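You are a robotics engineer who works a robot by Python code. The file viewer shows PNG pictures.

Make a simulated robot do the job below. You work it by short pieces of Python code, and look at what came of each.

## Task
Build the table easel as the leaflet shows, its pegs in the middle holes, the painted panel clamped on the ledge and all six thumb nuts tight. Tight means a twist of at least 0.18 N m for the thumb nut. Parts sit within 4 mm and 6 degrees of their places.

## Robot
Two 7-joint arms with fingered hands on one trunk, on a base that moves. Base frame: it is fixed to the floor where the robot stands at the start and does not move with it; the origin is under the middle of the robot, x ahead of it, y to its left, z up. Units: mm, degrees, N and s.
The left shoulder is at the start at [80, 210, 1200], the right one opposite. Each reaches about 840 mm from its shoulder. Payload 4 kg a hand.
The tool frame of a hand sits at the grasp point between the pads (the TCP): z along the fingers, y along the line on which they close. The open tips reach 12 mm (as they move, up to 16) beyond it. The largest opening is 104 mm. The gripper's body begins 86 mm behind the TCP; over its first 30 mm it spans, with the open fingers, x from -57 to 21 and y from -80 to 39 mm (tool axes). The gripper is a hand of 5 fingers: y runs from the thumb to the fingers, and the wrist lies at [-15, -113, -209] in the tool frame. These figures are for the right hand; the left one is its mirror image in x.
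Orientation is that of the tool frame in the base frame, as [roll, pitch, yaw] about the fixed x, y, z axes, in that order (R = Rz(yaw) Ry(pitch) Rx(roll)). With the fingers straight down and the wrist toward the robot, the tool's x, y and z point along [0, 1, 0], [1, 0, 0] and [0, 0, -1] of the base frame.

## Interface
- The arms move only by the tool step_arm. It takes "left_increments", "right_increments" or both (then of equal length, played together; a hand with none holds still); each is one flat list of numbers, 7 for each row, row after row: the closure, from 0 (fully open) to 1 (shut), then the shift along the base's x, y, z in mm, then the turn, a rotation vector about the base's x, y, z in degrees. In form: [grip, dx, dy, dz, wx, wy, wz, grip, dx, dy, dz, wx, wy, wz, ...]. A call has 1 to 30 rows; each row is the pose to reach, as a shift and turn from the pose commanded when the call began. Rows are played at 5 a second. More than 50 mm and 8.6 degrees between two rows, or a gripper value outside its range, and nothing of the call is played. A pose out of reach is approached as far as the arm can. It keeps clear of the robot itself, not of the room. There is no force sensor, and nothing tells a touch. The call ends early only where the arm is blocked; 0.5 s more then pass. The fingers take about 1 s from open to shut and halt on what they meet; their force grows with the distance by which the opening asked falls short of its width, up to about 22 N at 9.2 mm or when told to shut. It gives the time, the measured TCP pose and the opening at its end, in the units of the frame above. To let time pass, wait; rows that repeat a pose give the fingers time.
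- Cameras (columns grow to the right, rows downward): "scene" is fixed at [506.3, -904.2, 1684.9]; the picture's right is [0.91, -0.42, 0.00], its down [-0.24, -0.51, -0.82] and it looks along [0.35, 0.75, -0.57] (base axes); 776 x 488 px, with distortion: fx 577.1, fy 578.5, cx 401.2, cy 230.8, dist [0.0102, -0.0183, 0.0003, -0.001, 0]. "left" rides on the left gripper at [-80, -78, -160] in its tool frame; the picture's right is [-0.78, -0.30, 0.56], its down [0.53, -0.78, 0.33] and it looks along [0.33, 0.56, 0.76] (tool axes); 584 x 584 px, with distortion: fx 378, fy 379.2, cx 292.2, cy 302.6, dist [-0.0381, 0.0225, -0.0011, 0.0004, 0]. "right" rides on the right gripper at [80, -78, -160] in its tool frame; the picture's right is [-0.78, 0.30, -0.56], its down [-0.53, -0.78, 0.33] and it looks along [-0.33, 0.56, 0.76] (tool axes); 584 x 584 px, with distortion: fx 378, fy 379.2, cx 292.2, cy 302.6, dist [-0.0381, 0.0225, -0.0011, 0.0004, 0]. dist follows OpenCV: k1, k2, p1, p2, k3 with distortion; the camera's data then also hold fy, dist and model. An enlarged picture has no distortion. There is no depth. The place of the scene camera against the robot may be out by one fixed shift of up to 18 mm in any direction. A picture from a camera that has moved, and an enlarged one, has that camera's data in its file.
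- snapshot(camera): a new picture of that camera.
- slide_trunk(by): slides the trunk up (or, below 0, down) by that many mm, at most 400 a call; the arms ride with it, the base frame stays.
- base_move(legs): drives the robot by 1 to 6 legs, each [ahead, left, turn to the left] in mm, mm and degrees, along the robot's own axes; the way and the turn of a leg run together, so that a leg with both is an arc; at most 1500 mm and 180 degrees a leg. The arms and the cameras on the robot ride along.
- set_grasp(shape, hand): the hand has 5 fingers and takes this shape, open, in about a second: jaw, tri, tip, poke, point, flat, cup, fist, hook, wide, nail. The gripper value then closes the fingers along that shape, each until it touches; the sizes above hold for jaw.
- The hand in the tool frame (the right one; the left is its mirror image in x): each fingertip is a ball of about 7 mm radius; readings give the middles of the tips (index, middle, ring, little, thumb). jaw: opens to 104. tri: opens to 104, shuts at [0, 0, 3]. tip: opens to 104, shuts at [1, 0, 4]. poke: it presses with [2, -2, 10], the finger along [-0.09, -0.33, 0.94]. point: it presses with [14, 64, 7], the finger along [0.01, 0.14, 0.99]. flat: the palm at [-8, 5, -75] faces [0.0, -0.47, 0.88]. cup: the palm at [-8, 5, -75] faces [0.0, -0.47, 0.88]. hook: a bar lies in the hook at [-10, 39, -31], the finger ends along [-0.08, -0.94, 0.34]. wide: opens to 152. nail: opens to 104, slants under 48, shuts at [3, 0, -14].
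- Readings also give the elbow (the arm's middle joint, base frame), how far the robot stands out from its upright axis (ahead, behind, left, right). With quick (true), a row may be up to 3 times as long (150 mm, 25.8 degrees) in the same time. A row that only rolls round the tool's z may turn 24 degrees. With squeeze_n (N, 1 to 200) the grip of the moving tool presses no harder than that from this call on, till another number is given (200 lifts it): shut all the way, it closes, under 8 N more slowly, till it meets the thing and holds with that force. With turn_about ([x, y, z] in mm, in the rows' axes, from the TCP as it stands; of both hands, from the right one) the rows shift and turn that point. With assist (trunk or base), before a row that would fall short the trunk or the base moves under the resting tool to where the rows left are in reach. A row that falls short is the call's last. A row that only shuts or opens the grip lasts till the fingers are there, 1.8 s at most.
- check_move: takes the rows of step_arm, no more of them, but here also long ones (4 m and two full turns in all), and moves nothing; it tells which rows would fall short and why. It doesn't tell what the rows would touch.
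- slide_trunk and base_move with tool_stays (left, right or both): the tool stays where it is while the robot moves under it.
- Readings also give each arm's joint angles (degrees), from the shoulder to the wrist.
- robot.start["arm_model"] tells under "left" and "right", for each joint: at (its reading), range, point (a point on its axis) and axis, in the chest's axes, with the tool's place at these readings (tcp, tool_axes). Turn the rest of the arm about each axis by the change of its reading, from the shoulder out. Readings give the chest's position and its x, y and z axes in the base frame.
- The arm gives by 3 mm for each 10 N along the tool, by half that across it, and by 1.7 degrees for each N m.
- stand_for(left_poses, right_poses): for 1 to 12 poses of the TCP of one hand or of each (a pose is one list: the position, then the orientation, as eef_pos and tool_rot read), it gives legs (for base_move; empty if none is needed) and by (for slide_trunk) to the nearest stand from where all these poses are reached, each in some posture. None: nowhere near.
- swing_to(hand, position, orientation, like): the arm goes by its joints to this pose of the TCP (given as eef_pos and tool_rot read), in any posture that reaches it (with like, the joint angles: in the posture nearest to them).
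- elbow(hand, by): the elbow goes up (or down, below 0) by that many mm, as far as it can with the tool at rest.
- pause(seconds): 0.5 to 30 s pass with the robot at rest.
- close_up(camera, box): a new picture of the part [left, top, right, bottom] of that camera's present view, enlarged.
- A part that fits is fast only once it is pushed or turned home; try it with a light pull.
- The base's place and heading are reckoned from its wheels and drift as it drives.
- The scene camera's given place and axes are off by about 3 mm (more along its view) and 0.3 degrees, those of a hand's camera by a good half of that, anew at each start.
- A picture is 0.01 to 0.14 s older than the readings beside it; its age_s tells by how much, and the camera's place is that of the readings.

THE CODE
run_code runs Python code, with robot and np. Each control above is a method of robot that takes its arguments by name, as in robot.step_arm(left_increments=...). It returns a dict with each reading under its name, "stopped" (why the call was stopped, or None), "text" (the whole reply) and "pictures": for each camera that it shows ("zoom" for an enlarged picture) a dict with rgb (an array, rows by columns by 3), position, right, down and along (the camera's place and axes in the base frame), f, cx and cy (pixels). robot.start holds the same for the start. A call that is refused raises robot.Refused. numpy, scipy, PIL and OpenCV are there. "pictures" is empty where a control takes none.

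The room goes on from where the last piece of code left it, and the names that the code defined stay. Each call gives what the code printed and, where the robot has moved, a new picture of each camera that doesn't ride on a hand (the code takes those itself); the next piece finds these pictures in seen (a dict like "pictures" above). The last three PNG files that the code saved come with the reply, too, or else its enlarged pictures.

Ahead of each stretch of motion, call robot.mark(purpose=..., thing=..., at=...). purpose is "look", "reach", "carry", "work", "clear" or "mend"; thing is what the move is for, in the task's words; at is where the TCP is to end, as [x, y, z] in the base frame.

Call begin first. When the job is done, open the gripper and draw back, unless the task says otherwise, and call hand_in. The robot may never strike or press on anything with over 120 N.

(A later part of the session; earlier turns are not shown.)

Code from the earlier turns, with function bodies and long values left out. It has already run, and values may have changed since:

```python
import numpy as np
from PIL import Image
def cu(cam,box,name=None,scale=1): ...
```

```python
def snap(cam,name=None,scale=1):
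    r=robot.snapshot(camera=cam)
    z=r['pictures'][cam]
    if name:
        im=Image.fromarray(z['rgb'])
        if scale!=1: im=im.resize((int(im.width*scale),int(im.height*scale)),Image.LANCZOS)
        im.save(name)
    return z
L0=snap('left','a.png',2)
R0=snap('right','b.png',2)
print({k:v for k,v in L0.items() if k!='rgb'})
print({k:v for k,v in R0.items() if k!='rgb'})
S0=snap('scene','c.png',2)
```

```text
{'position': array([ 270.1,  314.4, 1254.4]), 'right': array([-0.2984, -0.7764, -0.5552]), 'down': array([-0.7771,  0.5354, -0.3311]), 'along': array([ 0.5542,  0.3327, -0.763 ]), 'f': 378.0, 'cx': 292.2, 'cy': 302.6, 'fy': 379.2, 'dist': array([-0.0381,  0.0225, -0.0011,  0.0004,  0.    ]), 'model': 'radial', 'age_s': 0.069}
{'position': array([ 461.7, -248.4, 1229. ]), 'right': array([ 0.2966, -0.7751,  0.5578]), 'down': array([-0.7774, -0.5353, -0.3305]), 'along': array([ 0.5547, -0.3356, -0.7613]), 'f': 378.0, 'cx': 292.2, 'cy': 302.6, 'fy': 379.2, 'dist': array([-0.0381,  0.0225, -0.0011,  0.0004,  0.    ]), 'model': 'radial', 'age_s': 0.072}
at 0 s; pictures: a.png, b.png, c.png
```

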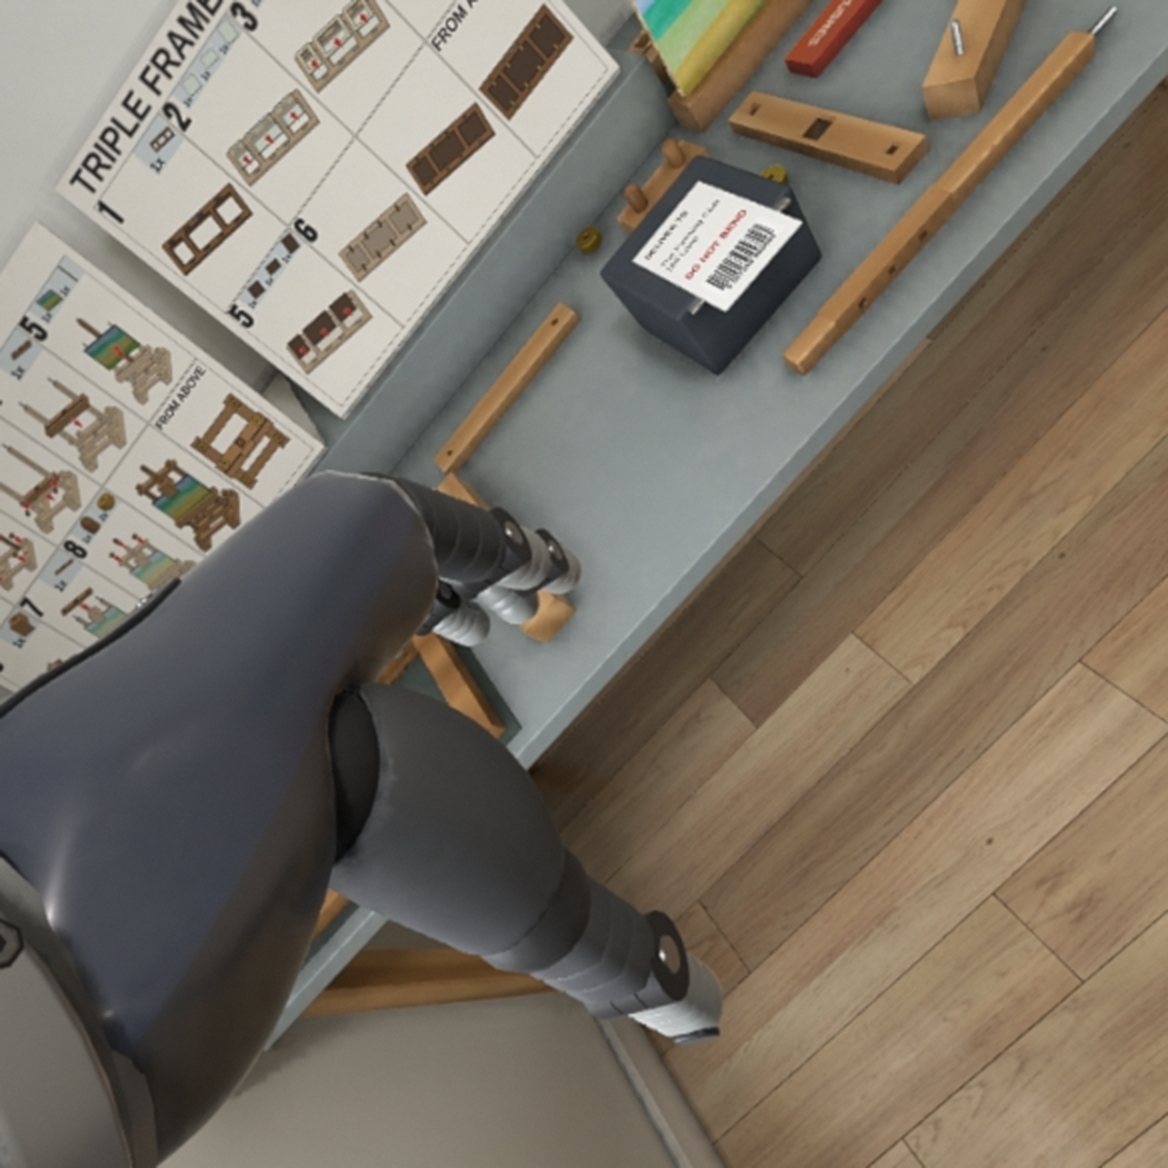

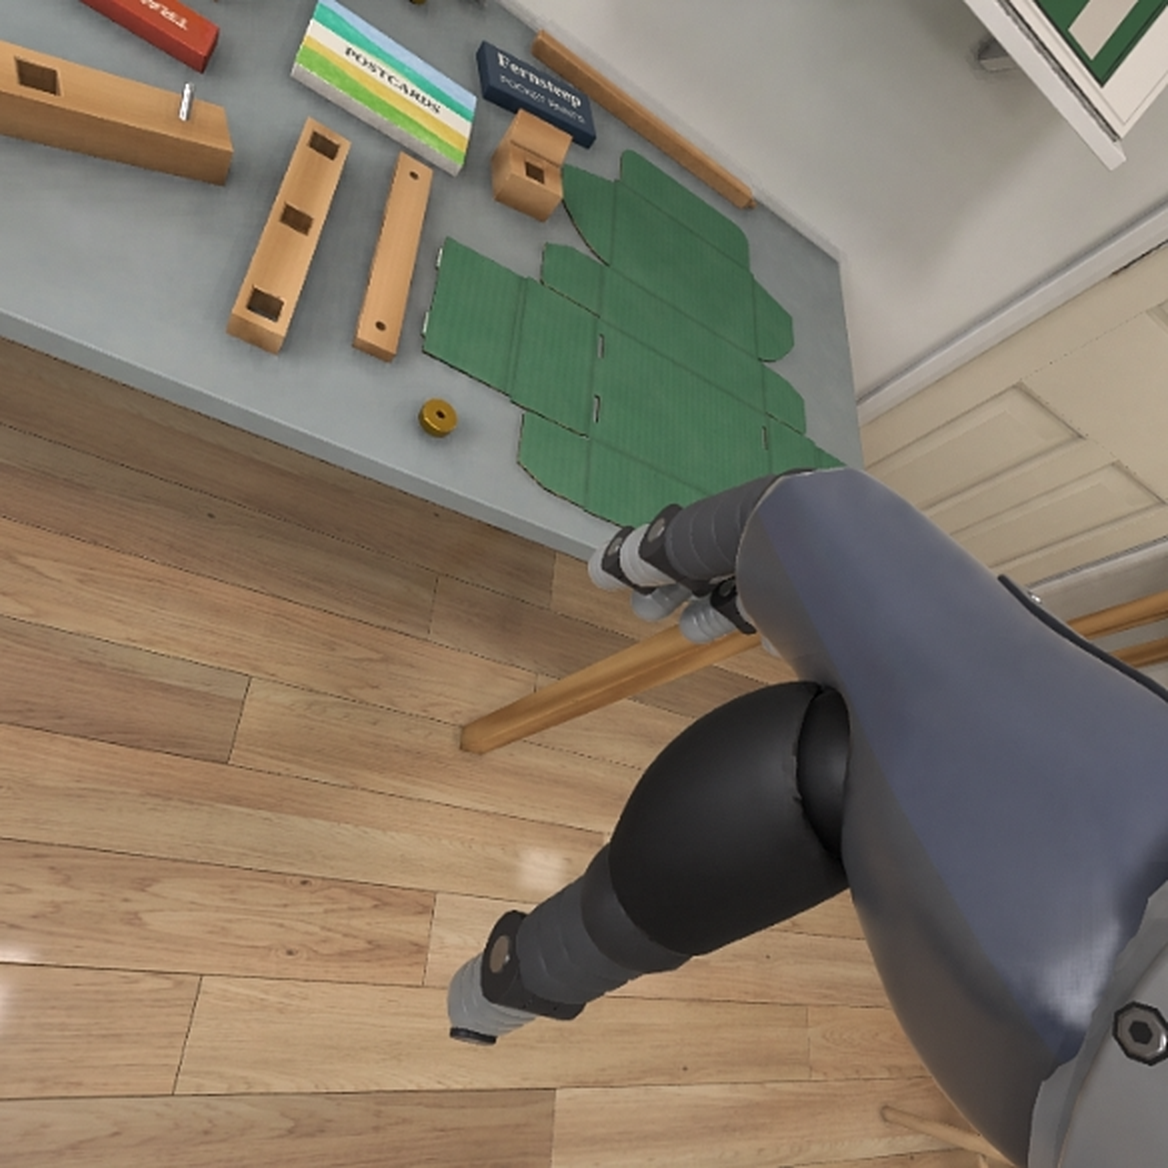

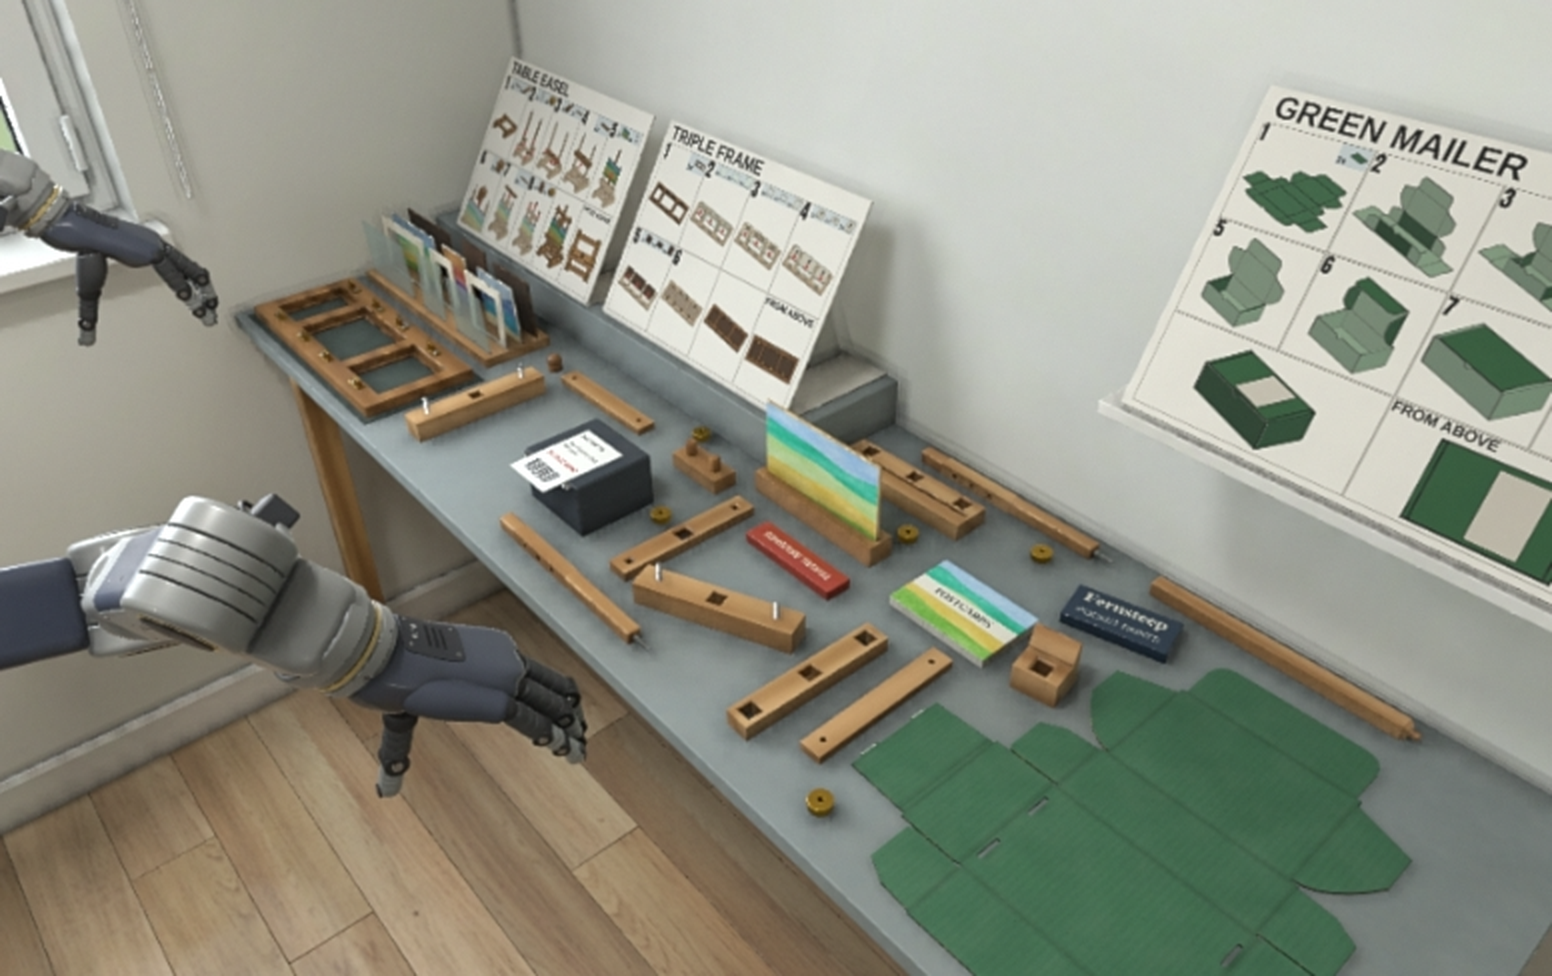

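```python
import cv2, pickle, os
from scipy.spatial.transform import Rotation as Rot
np.set_printoptions(precision=1,suppress=True,linewidth=160)
def Kd(c):
    K=np.array([[c['f'],0,c['cx']],[0,c.get('fy',c['f']),c['cy']],[0,0,1.]])
    d=np.array(c['dist'],float) if 'dist' in c else np.zeros(5)
    return K,d
def Rc(c):
    M=np.array([c['right'],c['down'],c['along']],float)
    U,S,Vt=np.linalg.svd(M); return U@Vt
def proj(c,P):
    P=np.atleast_2d(np.array(P,float))
    K,d=Kd(c)
    Q=(P-c['position'])@Rc(c).T
    x=Q[:,0]/Q[:,2]; y=Q[:,1]/Q[:,2]
    r2=x*x+y*y
    k=1+d[0]*r2+d[1]*r2**2+d[4]*r2**3
    xd=x*k+2*d[2]*x*y+d[3]*(r2+2*x*x); yd=y*k+d[2]*(r2+2*y*y)+2*d[3]*x*y
    return np.stack([K[0,0]*xd+K[0,2],K[1,1]*yd+K[1,2]],1)
def ray(c,uv):
    K,d=Kd(c)
    n=cv2.undistortPoints(np.array(uv,float).reshape(-1,1,2),K,d).reshape(-1,2)
    D=np.c_[n,np.ones(len(n))]@Rc(c)
    return D/np.linalg.norm(D,axis=1)[:,None]
def atz(c,uv,z):
    D=ray(c,uv); o=np.array(c['position'],float)
    return o+D*((z-o[2])/D[:,2])[:,None]
def tri(obs):
    A=np.zeros((3,3));b=np.zeros(3);L=[]
    for c,uv in obs:
        d=ray(c,uv)[0];o=np.array(c['position'],float)
        M=np.eye(3)-np.outer(d,d);A+=M;b+=M@o;L.append((M,o))
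    P=np.linalg.solve(A,b)
    return P,[round(float(np.linalg.norm(M@(P-o))),1) for M,o in L]
print(os.getcwd())
zl=cu('left',[280,0,584,200],'a.png',2)
zr=cu('right',[0,0,300,240],'b.png',2)
zl2=cu('left',[0,100,180,350],'c.png',2)
print(zl['rgb'].shape,zr['rgb'].shape)
```

```text
/workdir/runs/start0
(584, 584, 3) (584, 584, 3)
at 0 s; pictures: a.png, b.png, c.png
```

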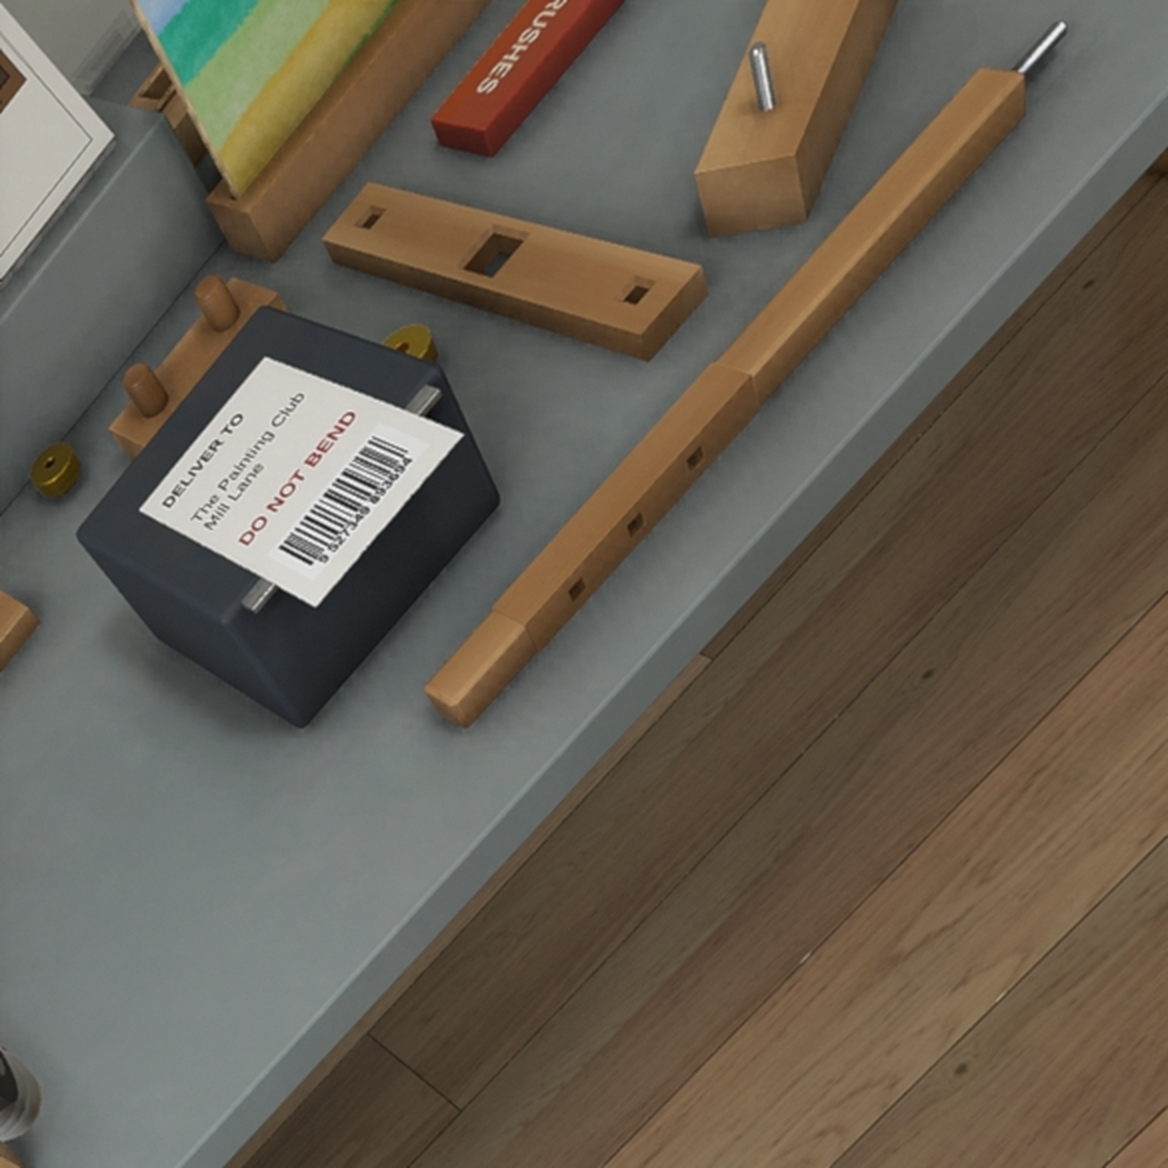

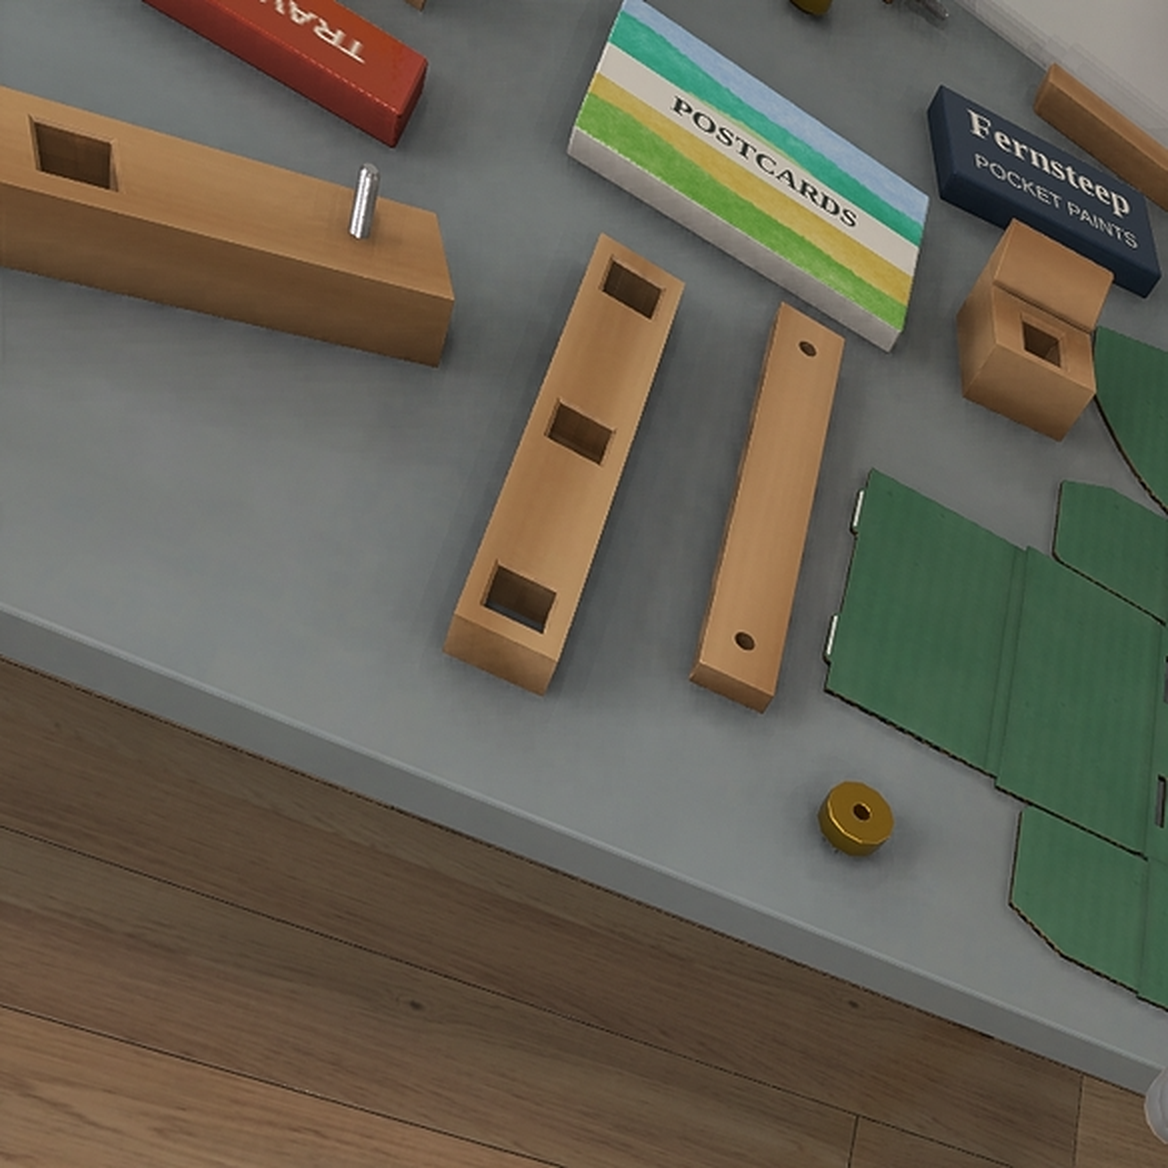

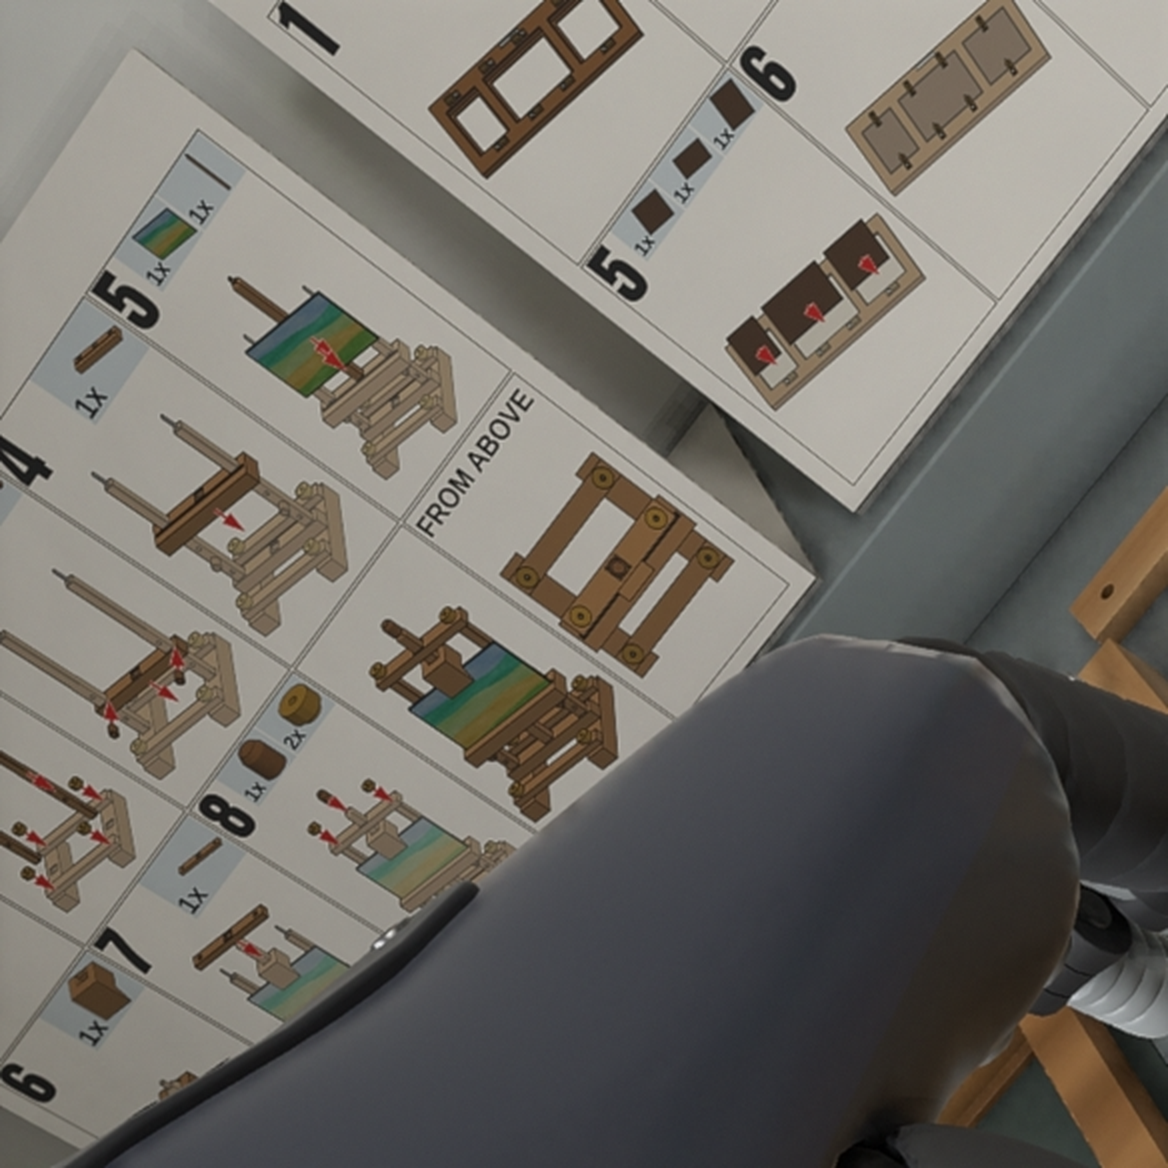

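```python
def mosaic(cam,box,zoom=6):
    # list of close ups covering box at given zoom
    W,H=(776,488) if cam=='scene' else (584,584)
    w,h=W/zoom,H/zoom
    out=[]
    nx=max(1,int(np.ceil((box[2]-box[0])/(w*0.85)))); ny=max(1,int(np.ceil((box[3]-box[1])/(h*0.85))))
    xs=np.linspace(box[0],max(box[0],box[2]-w),nx) if nx>1 else [(box[0]+box[2]-w)/2]
    ys=np.linspace(box[1],max(box[1],box[3]-h),ny) if ny>1 else [(box[1]+box[3]-h)/2]
    for y in ys:
        for x in xs:
            x=min(max(x,0),W-w); y=min(max(y,0),H-h)
            out.append(cu(cam,[float(x),float(y),float(x+w),float(y+h)]))
    return out
def render(tiles,P):
    # P: HxWx3 world points
    H,W,_=P.shape
    img=np.zeros((H,W,3),np.float32); best=np.full((H,W),-1e9,np.float32)
    for c in tiles:
        uv=proj(c,P.reshape(-1,3)).reshape(H,W,2).astype(np.float32)
        h,w,_=c['rgb'].shape
        m=np.minimum(np.minimum(uv[...,0],w-1-uv[...,0]),np.minimum(uv[...,1],h-1-uv[...,1]))
        dep=((P-c['position'])@np.array(c['along']))
        m[dep<=0]=-1e9
        sel=(m>best)&(m>=0)
        if not sel.any(): continue
        s=cv2.remap(c['rgb'],uv[...,0],uv[...,1],cv2.INTER_CUBIC)
        img[sel]=s[sel]; best[sel]=m[sel]
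    return img.clip(0,255).astype(np.uint8)
T=mosaic('scene',[220,22,335,160])
print(len(T))
# leaflet plane from corners
cs=np.array([[256.5,28.5],[327,58],[293.5,151.5],[228.5,111.5]])
D=ray(S0,cs)
# parallelogram: a*D0 - b*D1 + c*D2 - d*D3=0
A=np.stack([D[0],-D[1],D[2],-D[3]],1); v=np.linalg.svd(A)[2][-1]; v=v/v[0]*2000
C=S0['position']+D*v[:,None]; print(C, np.linalg.norm(C[1]-C[0]),np.linalg.norm(C[3]-C[0]))
def plane(o,ex,ey,W,H):
    u,v=np.meshgrid(np.arange(W),np.arange(H))
    return o+u[...,None]*ex+v[...,None]*ey
W,H=2400,1750
img=render(T,plane(C[0],(C[1]-C[0])/W,(C[3]-C[0])/H,W,H))
Image.fromarray(img[100:1000,:1500]).save('a.png')
Image.fromarray(img[100:1000,900:]).save('b.png')
Image.fromarray(img[900:,:]).resize((1920,680)).save('c.png')
```

```text
4
[[ 878.8  993.3 1174.1]
 [ 992.1  636.8 1169. ]
 [ 853.6  578.7  936. ]
 [ 740.3  935.2  941.1]] 374.06074287402606 277.25259205863836
at 0 s; pictures: a.png, b.png, c.png
```

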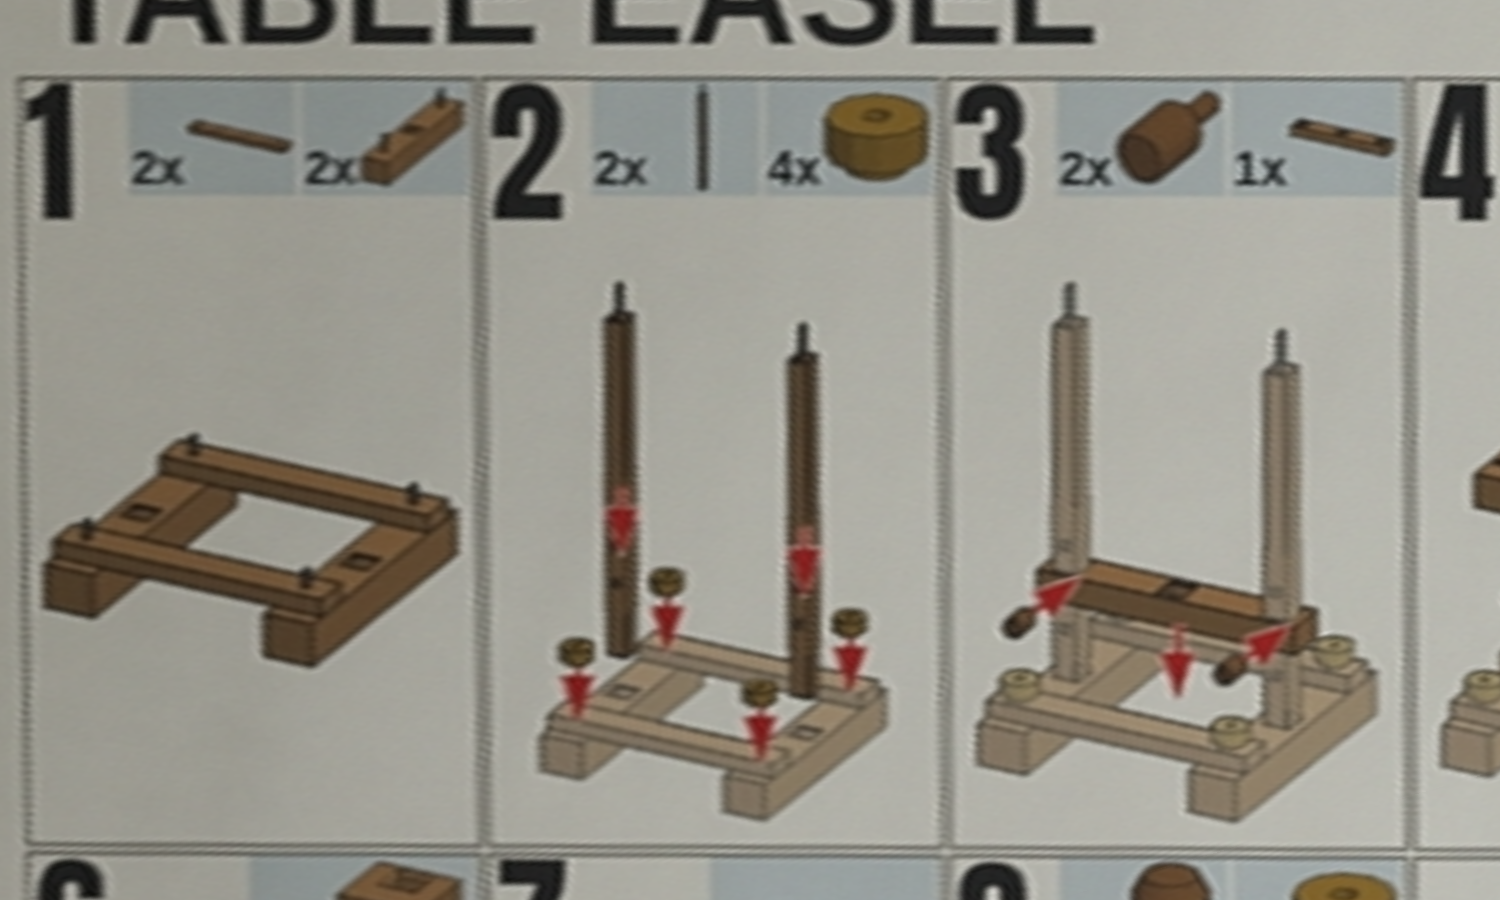

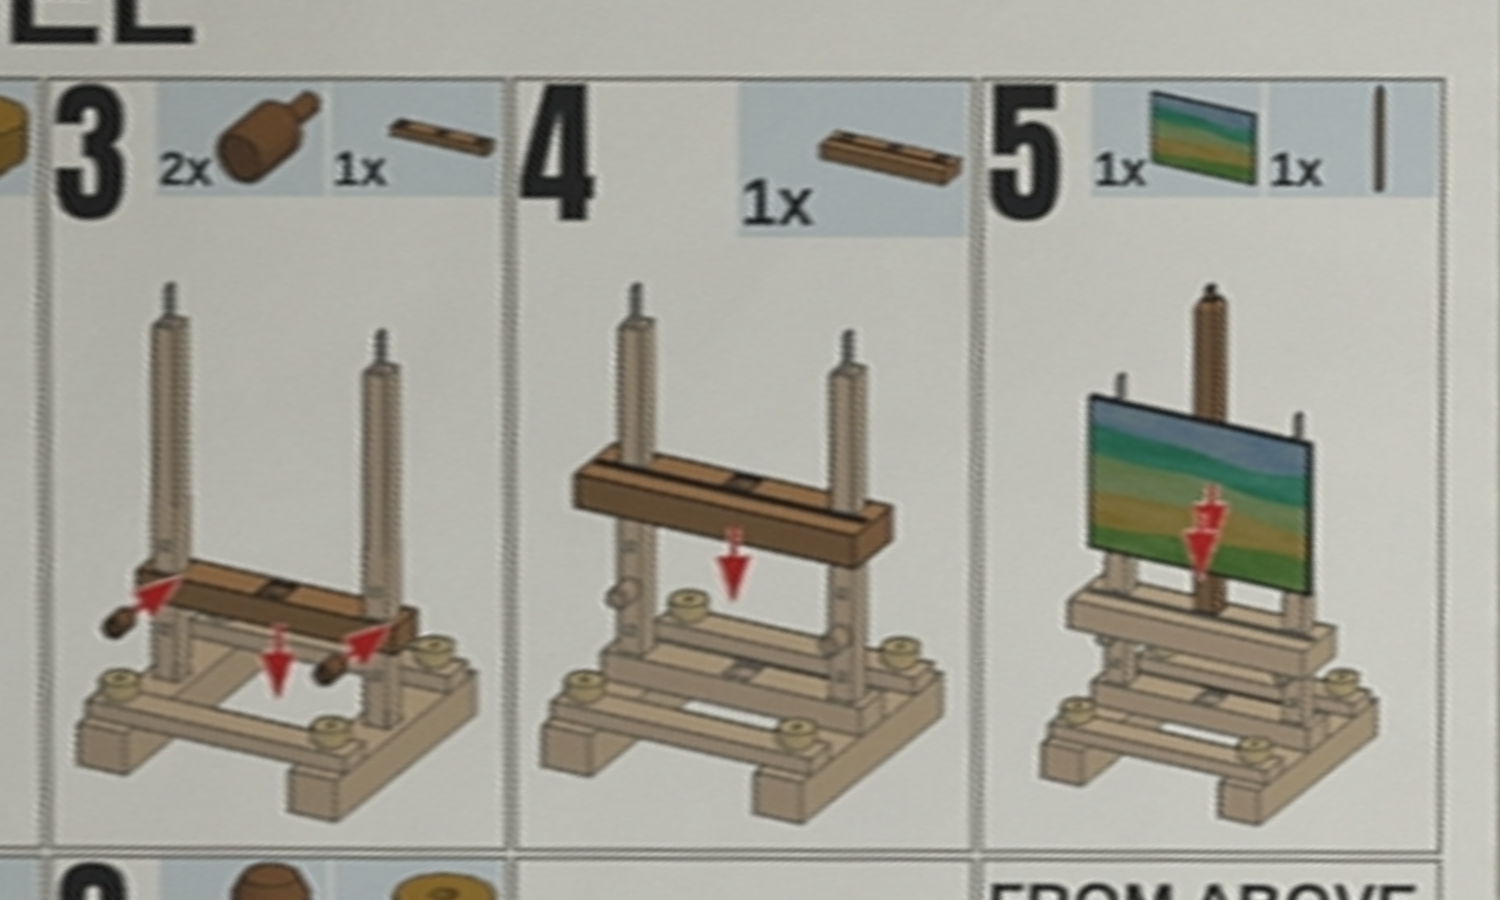

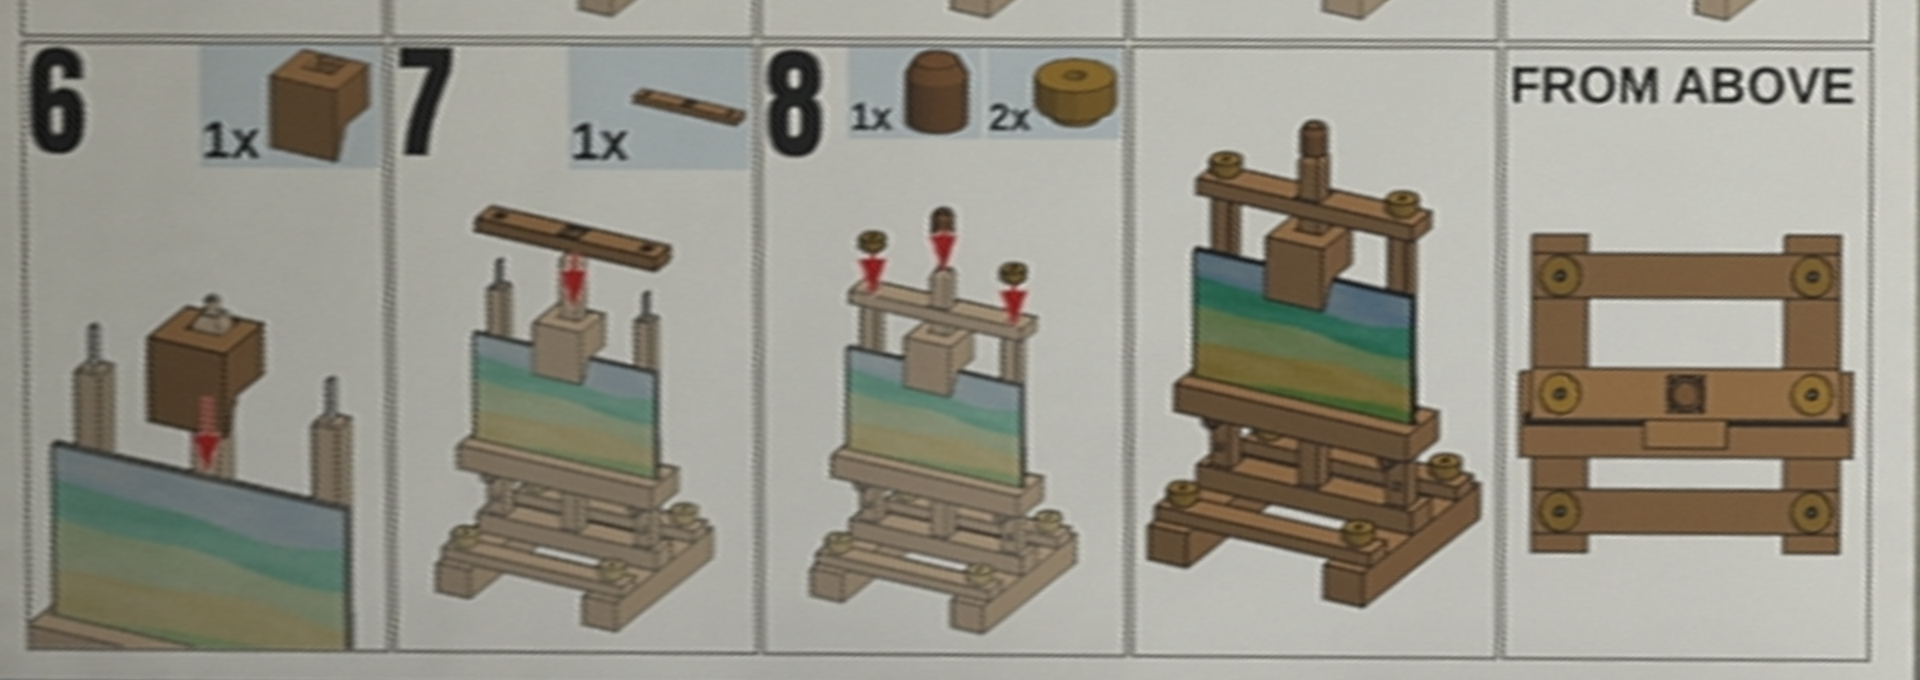

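```python
sA=cu('scene',[190,160,370,273]); sB=cu('scene',[330,190,510,303]); sC=cu('scene',[240,240,420,353])
sD=cu('scene',[350,300,540,420]); sE=cu('scene',[450,220,630,333]); sF=cu('scene',[540,270,730,390])
def h(uv,s=2): return (np.array(uv,float)+0.5)/s-0.5
pairs=[((sC,(194,282)),(zl,(576,589))),((sC,(249,332)),(zl,(634,524))),((sC,(306,385)),(zl,(695,458))),
((sC,(1112,68)),(zl,(322,240))),((sC,(1181,114)),(zl,(366,183))),((sC,(556,347)),(zl,(643,334))),((sC,(623,402)),(zl,(701,265))),
((sC,(654,444)),(zl,(795,155))),((sC,(723,365)),(zl,(695,174))),((sC,(662,529)),(zl,(806,221))),
((sA,(895,476)),(zl,(139,510))),((sA,(1043,583)),(zl,(265,357))),((sA,(701,741)),(zl,(462,433))),((sA,(558,624)),(zl,(315,606))),
((sC,(1341,665)),(zr,(454,299))),((sC,(1402,578)),(zr,(436,212))),((sC,(1342,750)),(zr,(439,366))),
((sD,(502,567)),(zr,(744,641))),((sD,(945,249)),(zr,(807,348))),((sD,(491,807)),(zr,(861,812))),
((sD,(191,573)),(zr,(543,695))),((sD,(489,669)),(zr,(763,712))),((sD,(966,416)),(zr,(873,469))),((sD,(618,665)),(zr,(826,689))),
((sD,(1446,440)),(zr,(1060,440))),((sD,(1458,352)),(zr,(1093,390))),
]
for (c1,u1),(c2,u2) in pairs:
    print(tri([(c1,h(u1)),(c2,h(u2))]))
```

```text
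(array([663.3, 225.3, 817. ]), [2.4, 2.4])
(array([671.8, 197.2, 817. ]), [2.4, 2.4])
(array([680.2, 168.6, 816.6]), [2.3, 2.3])
(array([931.3, 206.9, 819.4]), [0.9, 0.9])
(array([941.1, 177.8, 819.4]), [1.2, 1.2])
(array([745.1, 151.2, 819.8]), [1.7, 1.7])
(array([754.9, 121.7, 819.5]), [1.9, 1.9])
(array([752.5,  83.8, 834.6]), [1.6, 1.6])
(array([779.1, 106.6, 834.9]), [1.5, 1.5])
(array([752.6,  83.7, 805.9]), [2.2, 2.2])
(array([779. , 336.1, 883.4]), [0.9, 0.9])
(array([802. , 265.1, 882.3]), [0.9, 0.9])
(array([694.5, 232.2, 881.7]), [1.9, 1.9])
(array([671.5, 303.2, 882.8]), [1.7, 1.7])
(array([873.5, -83.1, 846.9]), [0.8, 0.8])
(array([900.4, -60.7, 846.9]), [0.8, 0.8])
(array([873.3, -83.7, 819.3]), [0.7, 0.7])
(array([ 849.4, -210.8,  827. ]), [0.1, 0.1])
(array([ 999. , -162.6,  826.7]), [0.7, 0.7])
(array([ 815.8, -275. ,  828.8]), [0.0, 0.0])
(array([ 784.7, -173.2,  817.8]), [0.3, 0.3])
(array([ 837.4, -229.2,  816.4]), [0.0, 0.0])
(array([ 979.3, -208. ,  817.5]), [0.7, 0.7])
(array([ 864.9, -241.8,  817.2]), [0.3, 0.3])
(array([1086.1, -262.1,  813.5]), [0.7, 0.7])
(array([1085.9, -261.2,  843.5]), [0.6, 0.6])
at 0 s; pictures: 025_zoom.png, 026_zoom.png, 027_zoom.png
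```

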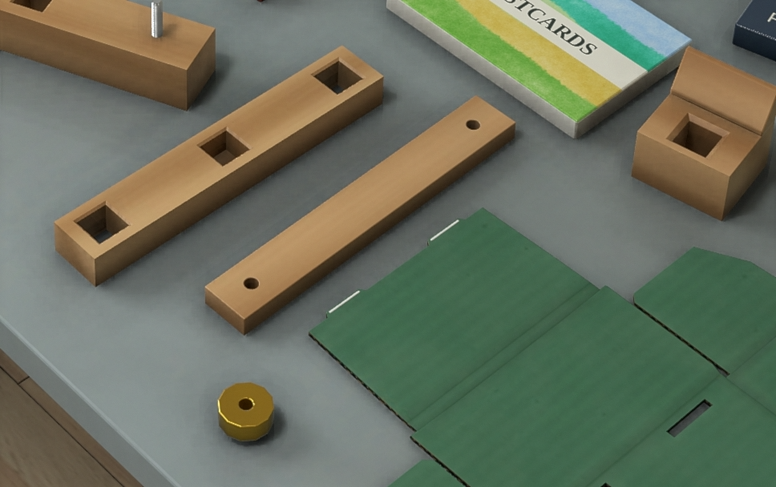

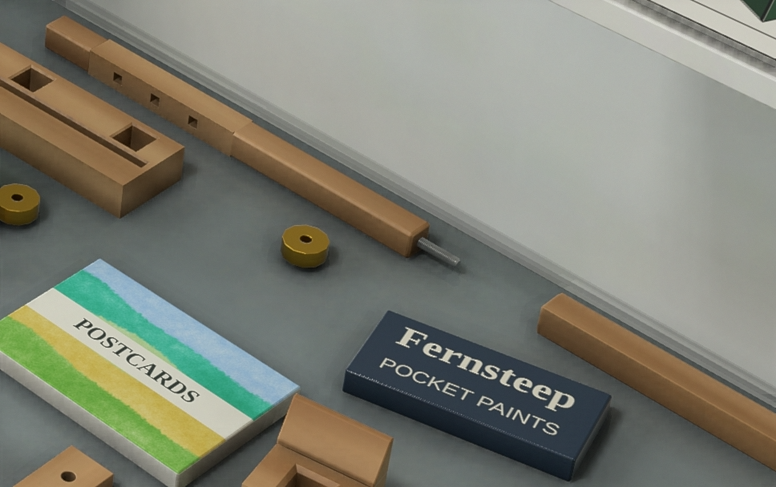

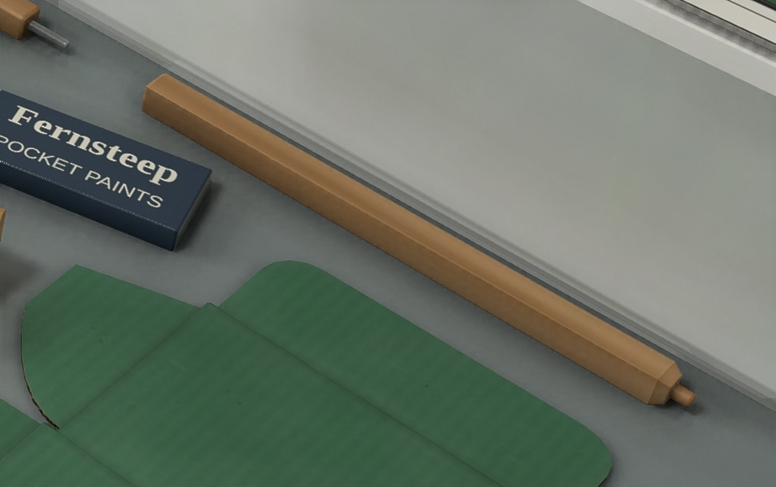

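```python
from scipy.optimize import least_squares
def adj(c,dp,dr):
    c=dict(c); Rm=Rot.from_rotvec(np.radians(dr)).as_matrix()
    c['position']=np.array(c['position'],float)+dp
    for k in ('right','down','along'): c[k]=Rm@np.array(c[k],float)
    return c
cls=['uh']*3+['tb']*4+['ft','ft','0']+['lab']*4+['ft','ft','0','cb','cb','nut','0','0','ml','ml','0','cl']
names=['uh','tb','ft','lab','cb','nut','ml','cl']
P0=np.array([tri([(c1,h(u1)),(c2,h(u2))])[0] for (c1,u1),(c2,u2) in pairs])
def res(x):
    r=[]; z0=x[18]; hs=dict(zip(names,x[19:27])); hs['0']=0
    XY=x[27:].reshape(-1,2)
    for i,((c1,u1),(c2,u2)) in enumerate(pairs):
        P=np.r_[XY[i],z0+hs[cls[i]]]
        a=adj(c1,x[0:3],x[3:6]); k=6 if c2 is zl else 12
        b=adj(c2,x[k:k+3],x[k+3:k+6])
        r+=list((proj(a,P)[0]-h(u1))/0.7)+list((proj(b,P)[0]-h(u2))/0.7)
    r+=list(x[0:3]/10)+list(x[3:6]/0.25)+list(x[6:9]/1.7)+list(x[9:12]/0.17)+list(x[12:15]/1.7)+list(x[15:18]/0.17)
    return np.array(r)
x0=np.r_[np.zeros(18),812,9,12,29,76,10,12,1.5,30,P0[:,:2].ravel()]
s=least_squares(res,x0); x=s.x
np.set_printoptions(precision=2)
print(x[:18].reshape(3,6),x[18],dict(zip(names,x[19:27].round(1))),np.sqrt(np.mean(s.fun**2)))
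print(np.sqrt(np.diag(np.linalg.inv(s.jac.T@s.jac)))[:19])
SC=(x[0:3].copy(),x[3:6].copy()); Z0=x[18]
def fixs(c): return adj(c,*SC)
TS=[fixs(c) for c in mosaic('scene',[110,100,776,488],zoom=4)]
def ortho(tiles,z,xr,yr,ppm=1.5,grid=50,name=None):
    W=int((yr[1]-yr[0])*ppm);H=int((xr[1]-xr[0])*ppm)
    img=render(tiles,plane(np.array([xr[1],yr[1],z]),np.array([0,-1/ppm,0]),np.array([-1/ppm,0,0]),W,H)).copy()
    if grid:
        ov=img.copy()
        for X in np.arange(np.ceil(xr[0]/grid)*grid,xr[1],grid):
            v=int(round((xr[1]-X)*ppm)); cv2.line(ov,(0,v),(W,v),(255,255,0),1); cv2.putText(img,str(int(X)),(2,v-2),0,0.45,(255,255,0),1);cv2.putText(ov,str(int(X)),(2,v-2),0,0.45,(255,255,0),1)
        for Y in np.arange(np.ceil(yr[0]/grid)*grid,yr[1],grid):
            u=int(round((yr[1]-Y)*ppm)); cv2.line(ov,(u,0),(u,H),(255,255,0),1); cv2.putText(img,str(int(Y)),(u+2,12),0,0.45,(255,255,0),1);cv2.putText(ov,str(int(Y)),(u+2,12),0,0.45,(255,255,0),1)
        img=cv2.addWeighted(img,0.7,ov,0.3,0)
    if name: Image.fromarray(img).save(name)
    return img
ortho(TS,Z0,[400,1500],[-800,1000],1.0,100,'a.png');
```

```text
[[  2.73 -10.27   0.48  -0.05  -0.18  -0.27]
 [ -1.21  -0.81   0.47  -0.09  -0.03  -0.  ]
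 [  1.13   1.11  -0.49  -0.04   0.07  -0.02]] 798.6163462784566 {'uh': np.float64(9.7), 'tb': np.float64(13.3), 'ft': np.float64(29.3), 'lab': np.float64(75.7), 'cb': np.float64(11.1), 'nut': np.float64(14.1), 'ml': np.float64(1.9), 'cl': np.float64(30.1)} 0.39604625421654877
[3.7  4.83 4.88 0.15 0.14 0.14 1.46 1.65 1.5  0.15 0.11 0.13 1.44 1.59 1.49 0.13 0.13 0.13 2.86]
at 0 s; pictures: a.png
```

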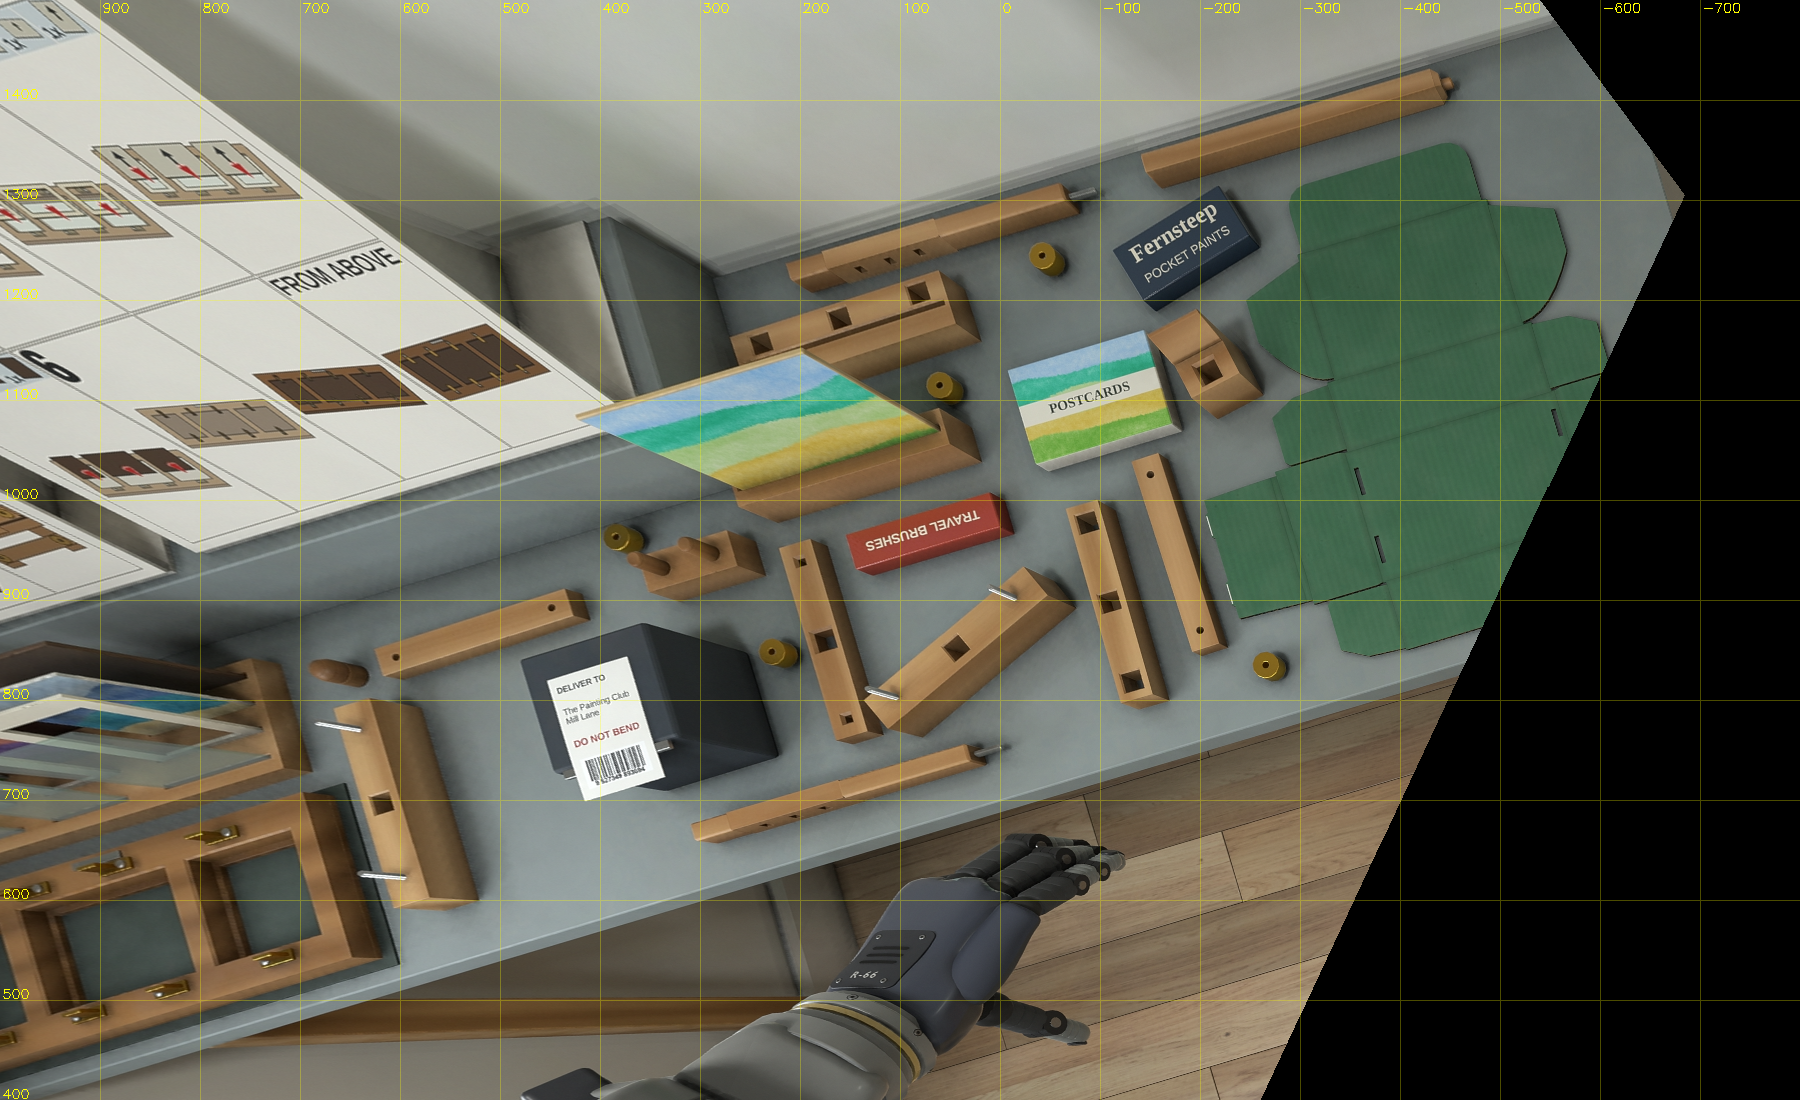

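```python
TH=np.radians(16.4)
def setbench(th):
    global TH,RB
    TH=th; RB=Rot.from_euler('z',th).as_matrix()
setbench(TH)
def W(p): return np.array(p,float)@RB.T     # bench->base
def B(p): return np.array(p,float)@RB       # base->bench
def orthob(tiles,z,ur,vr,ppm=1.5,grid=50,name=None):
    Wd=int((vr[1]-vr[0])*ppm);H=int((ur[1]-ur[0])*ppm)
    img=render(tiles,plane(W([ur[1],vr[1],z]),W([0,-1/ppm,0]),W([-1/ppm,0,0]),Wd,H)).copy()
    if grid:
        ov=img.copy()
        for X in np.arange(np.ceil(ur[0]/grid)*grid,ur[1],grid):
            v=int(round((ur[1]-X)*ppm)); cv2.line(ov,(0,v),(Wd,v),(255,255,0),1)
            for I in (img,ov): cv2.putText(I,str(int(X)),(2,v-2),0,0.45,(255,255,0),1)
        for Y in np.arange(np.ceil(vr[0]/grid)*grid,vr[1],grid):
            u=int(round((vr[1]-Y)*ppm)); cv2.line(ov,(u,0),(u,H),(255,255,0),1)
            for I in (img,ov): cv2.putText(I,str(int(Y)),(u+2,12),0,0.45,(255,255,0),1)
        img=cv2.addWeighted(img,0.75,ov,0.25,0)
    if name: Image.fromarray(img).save(name)
    return img
TS=[fixs(c) for c in mosaic('scene',[110,100,776,488],zoom=6)]
orthob(TS,Z0,[620,1320],[-150,650],2.0,50,'a.png');
orthob(TS,Z0,[620,1320],[-880,-80],2.0,50,'b.png');
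Image.fromarray(S0['rgb']).save('c.png')
```

```text
at 0 s; pictures: a.png, b.png, c.png
```

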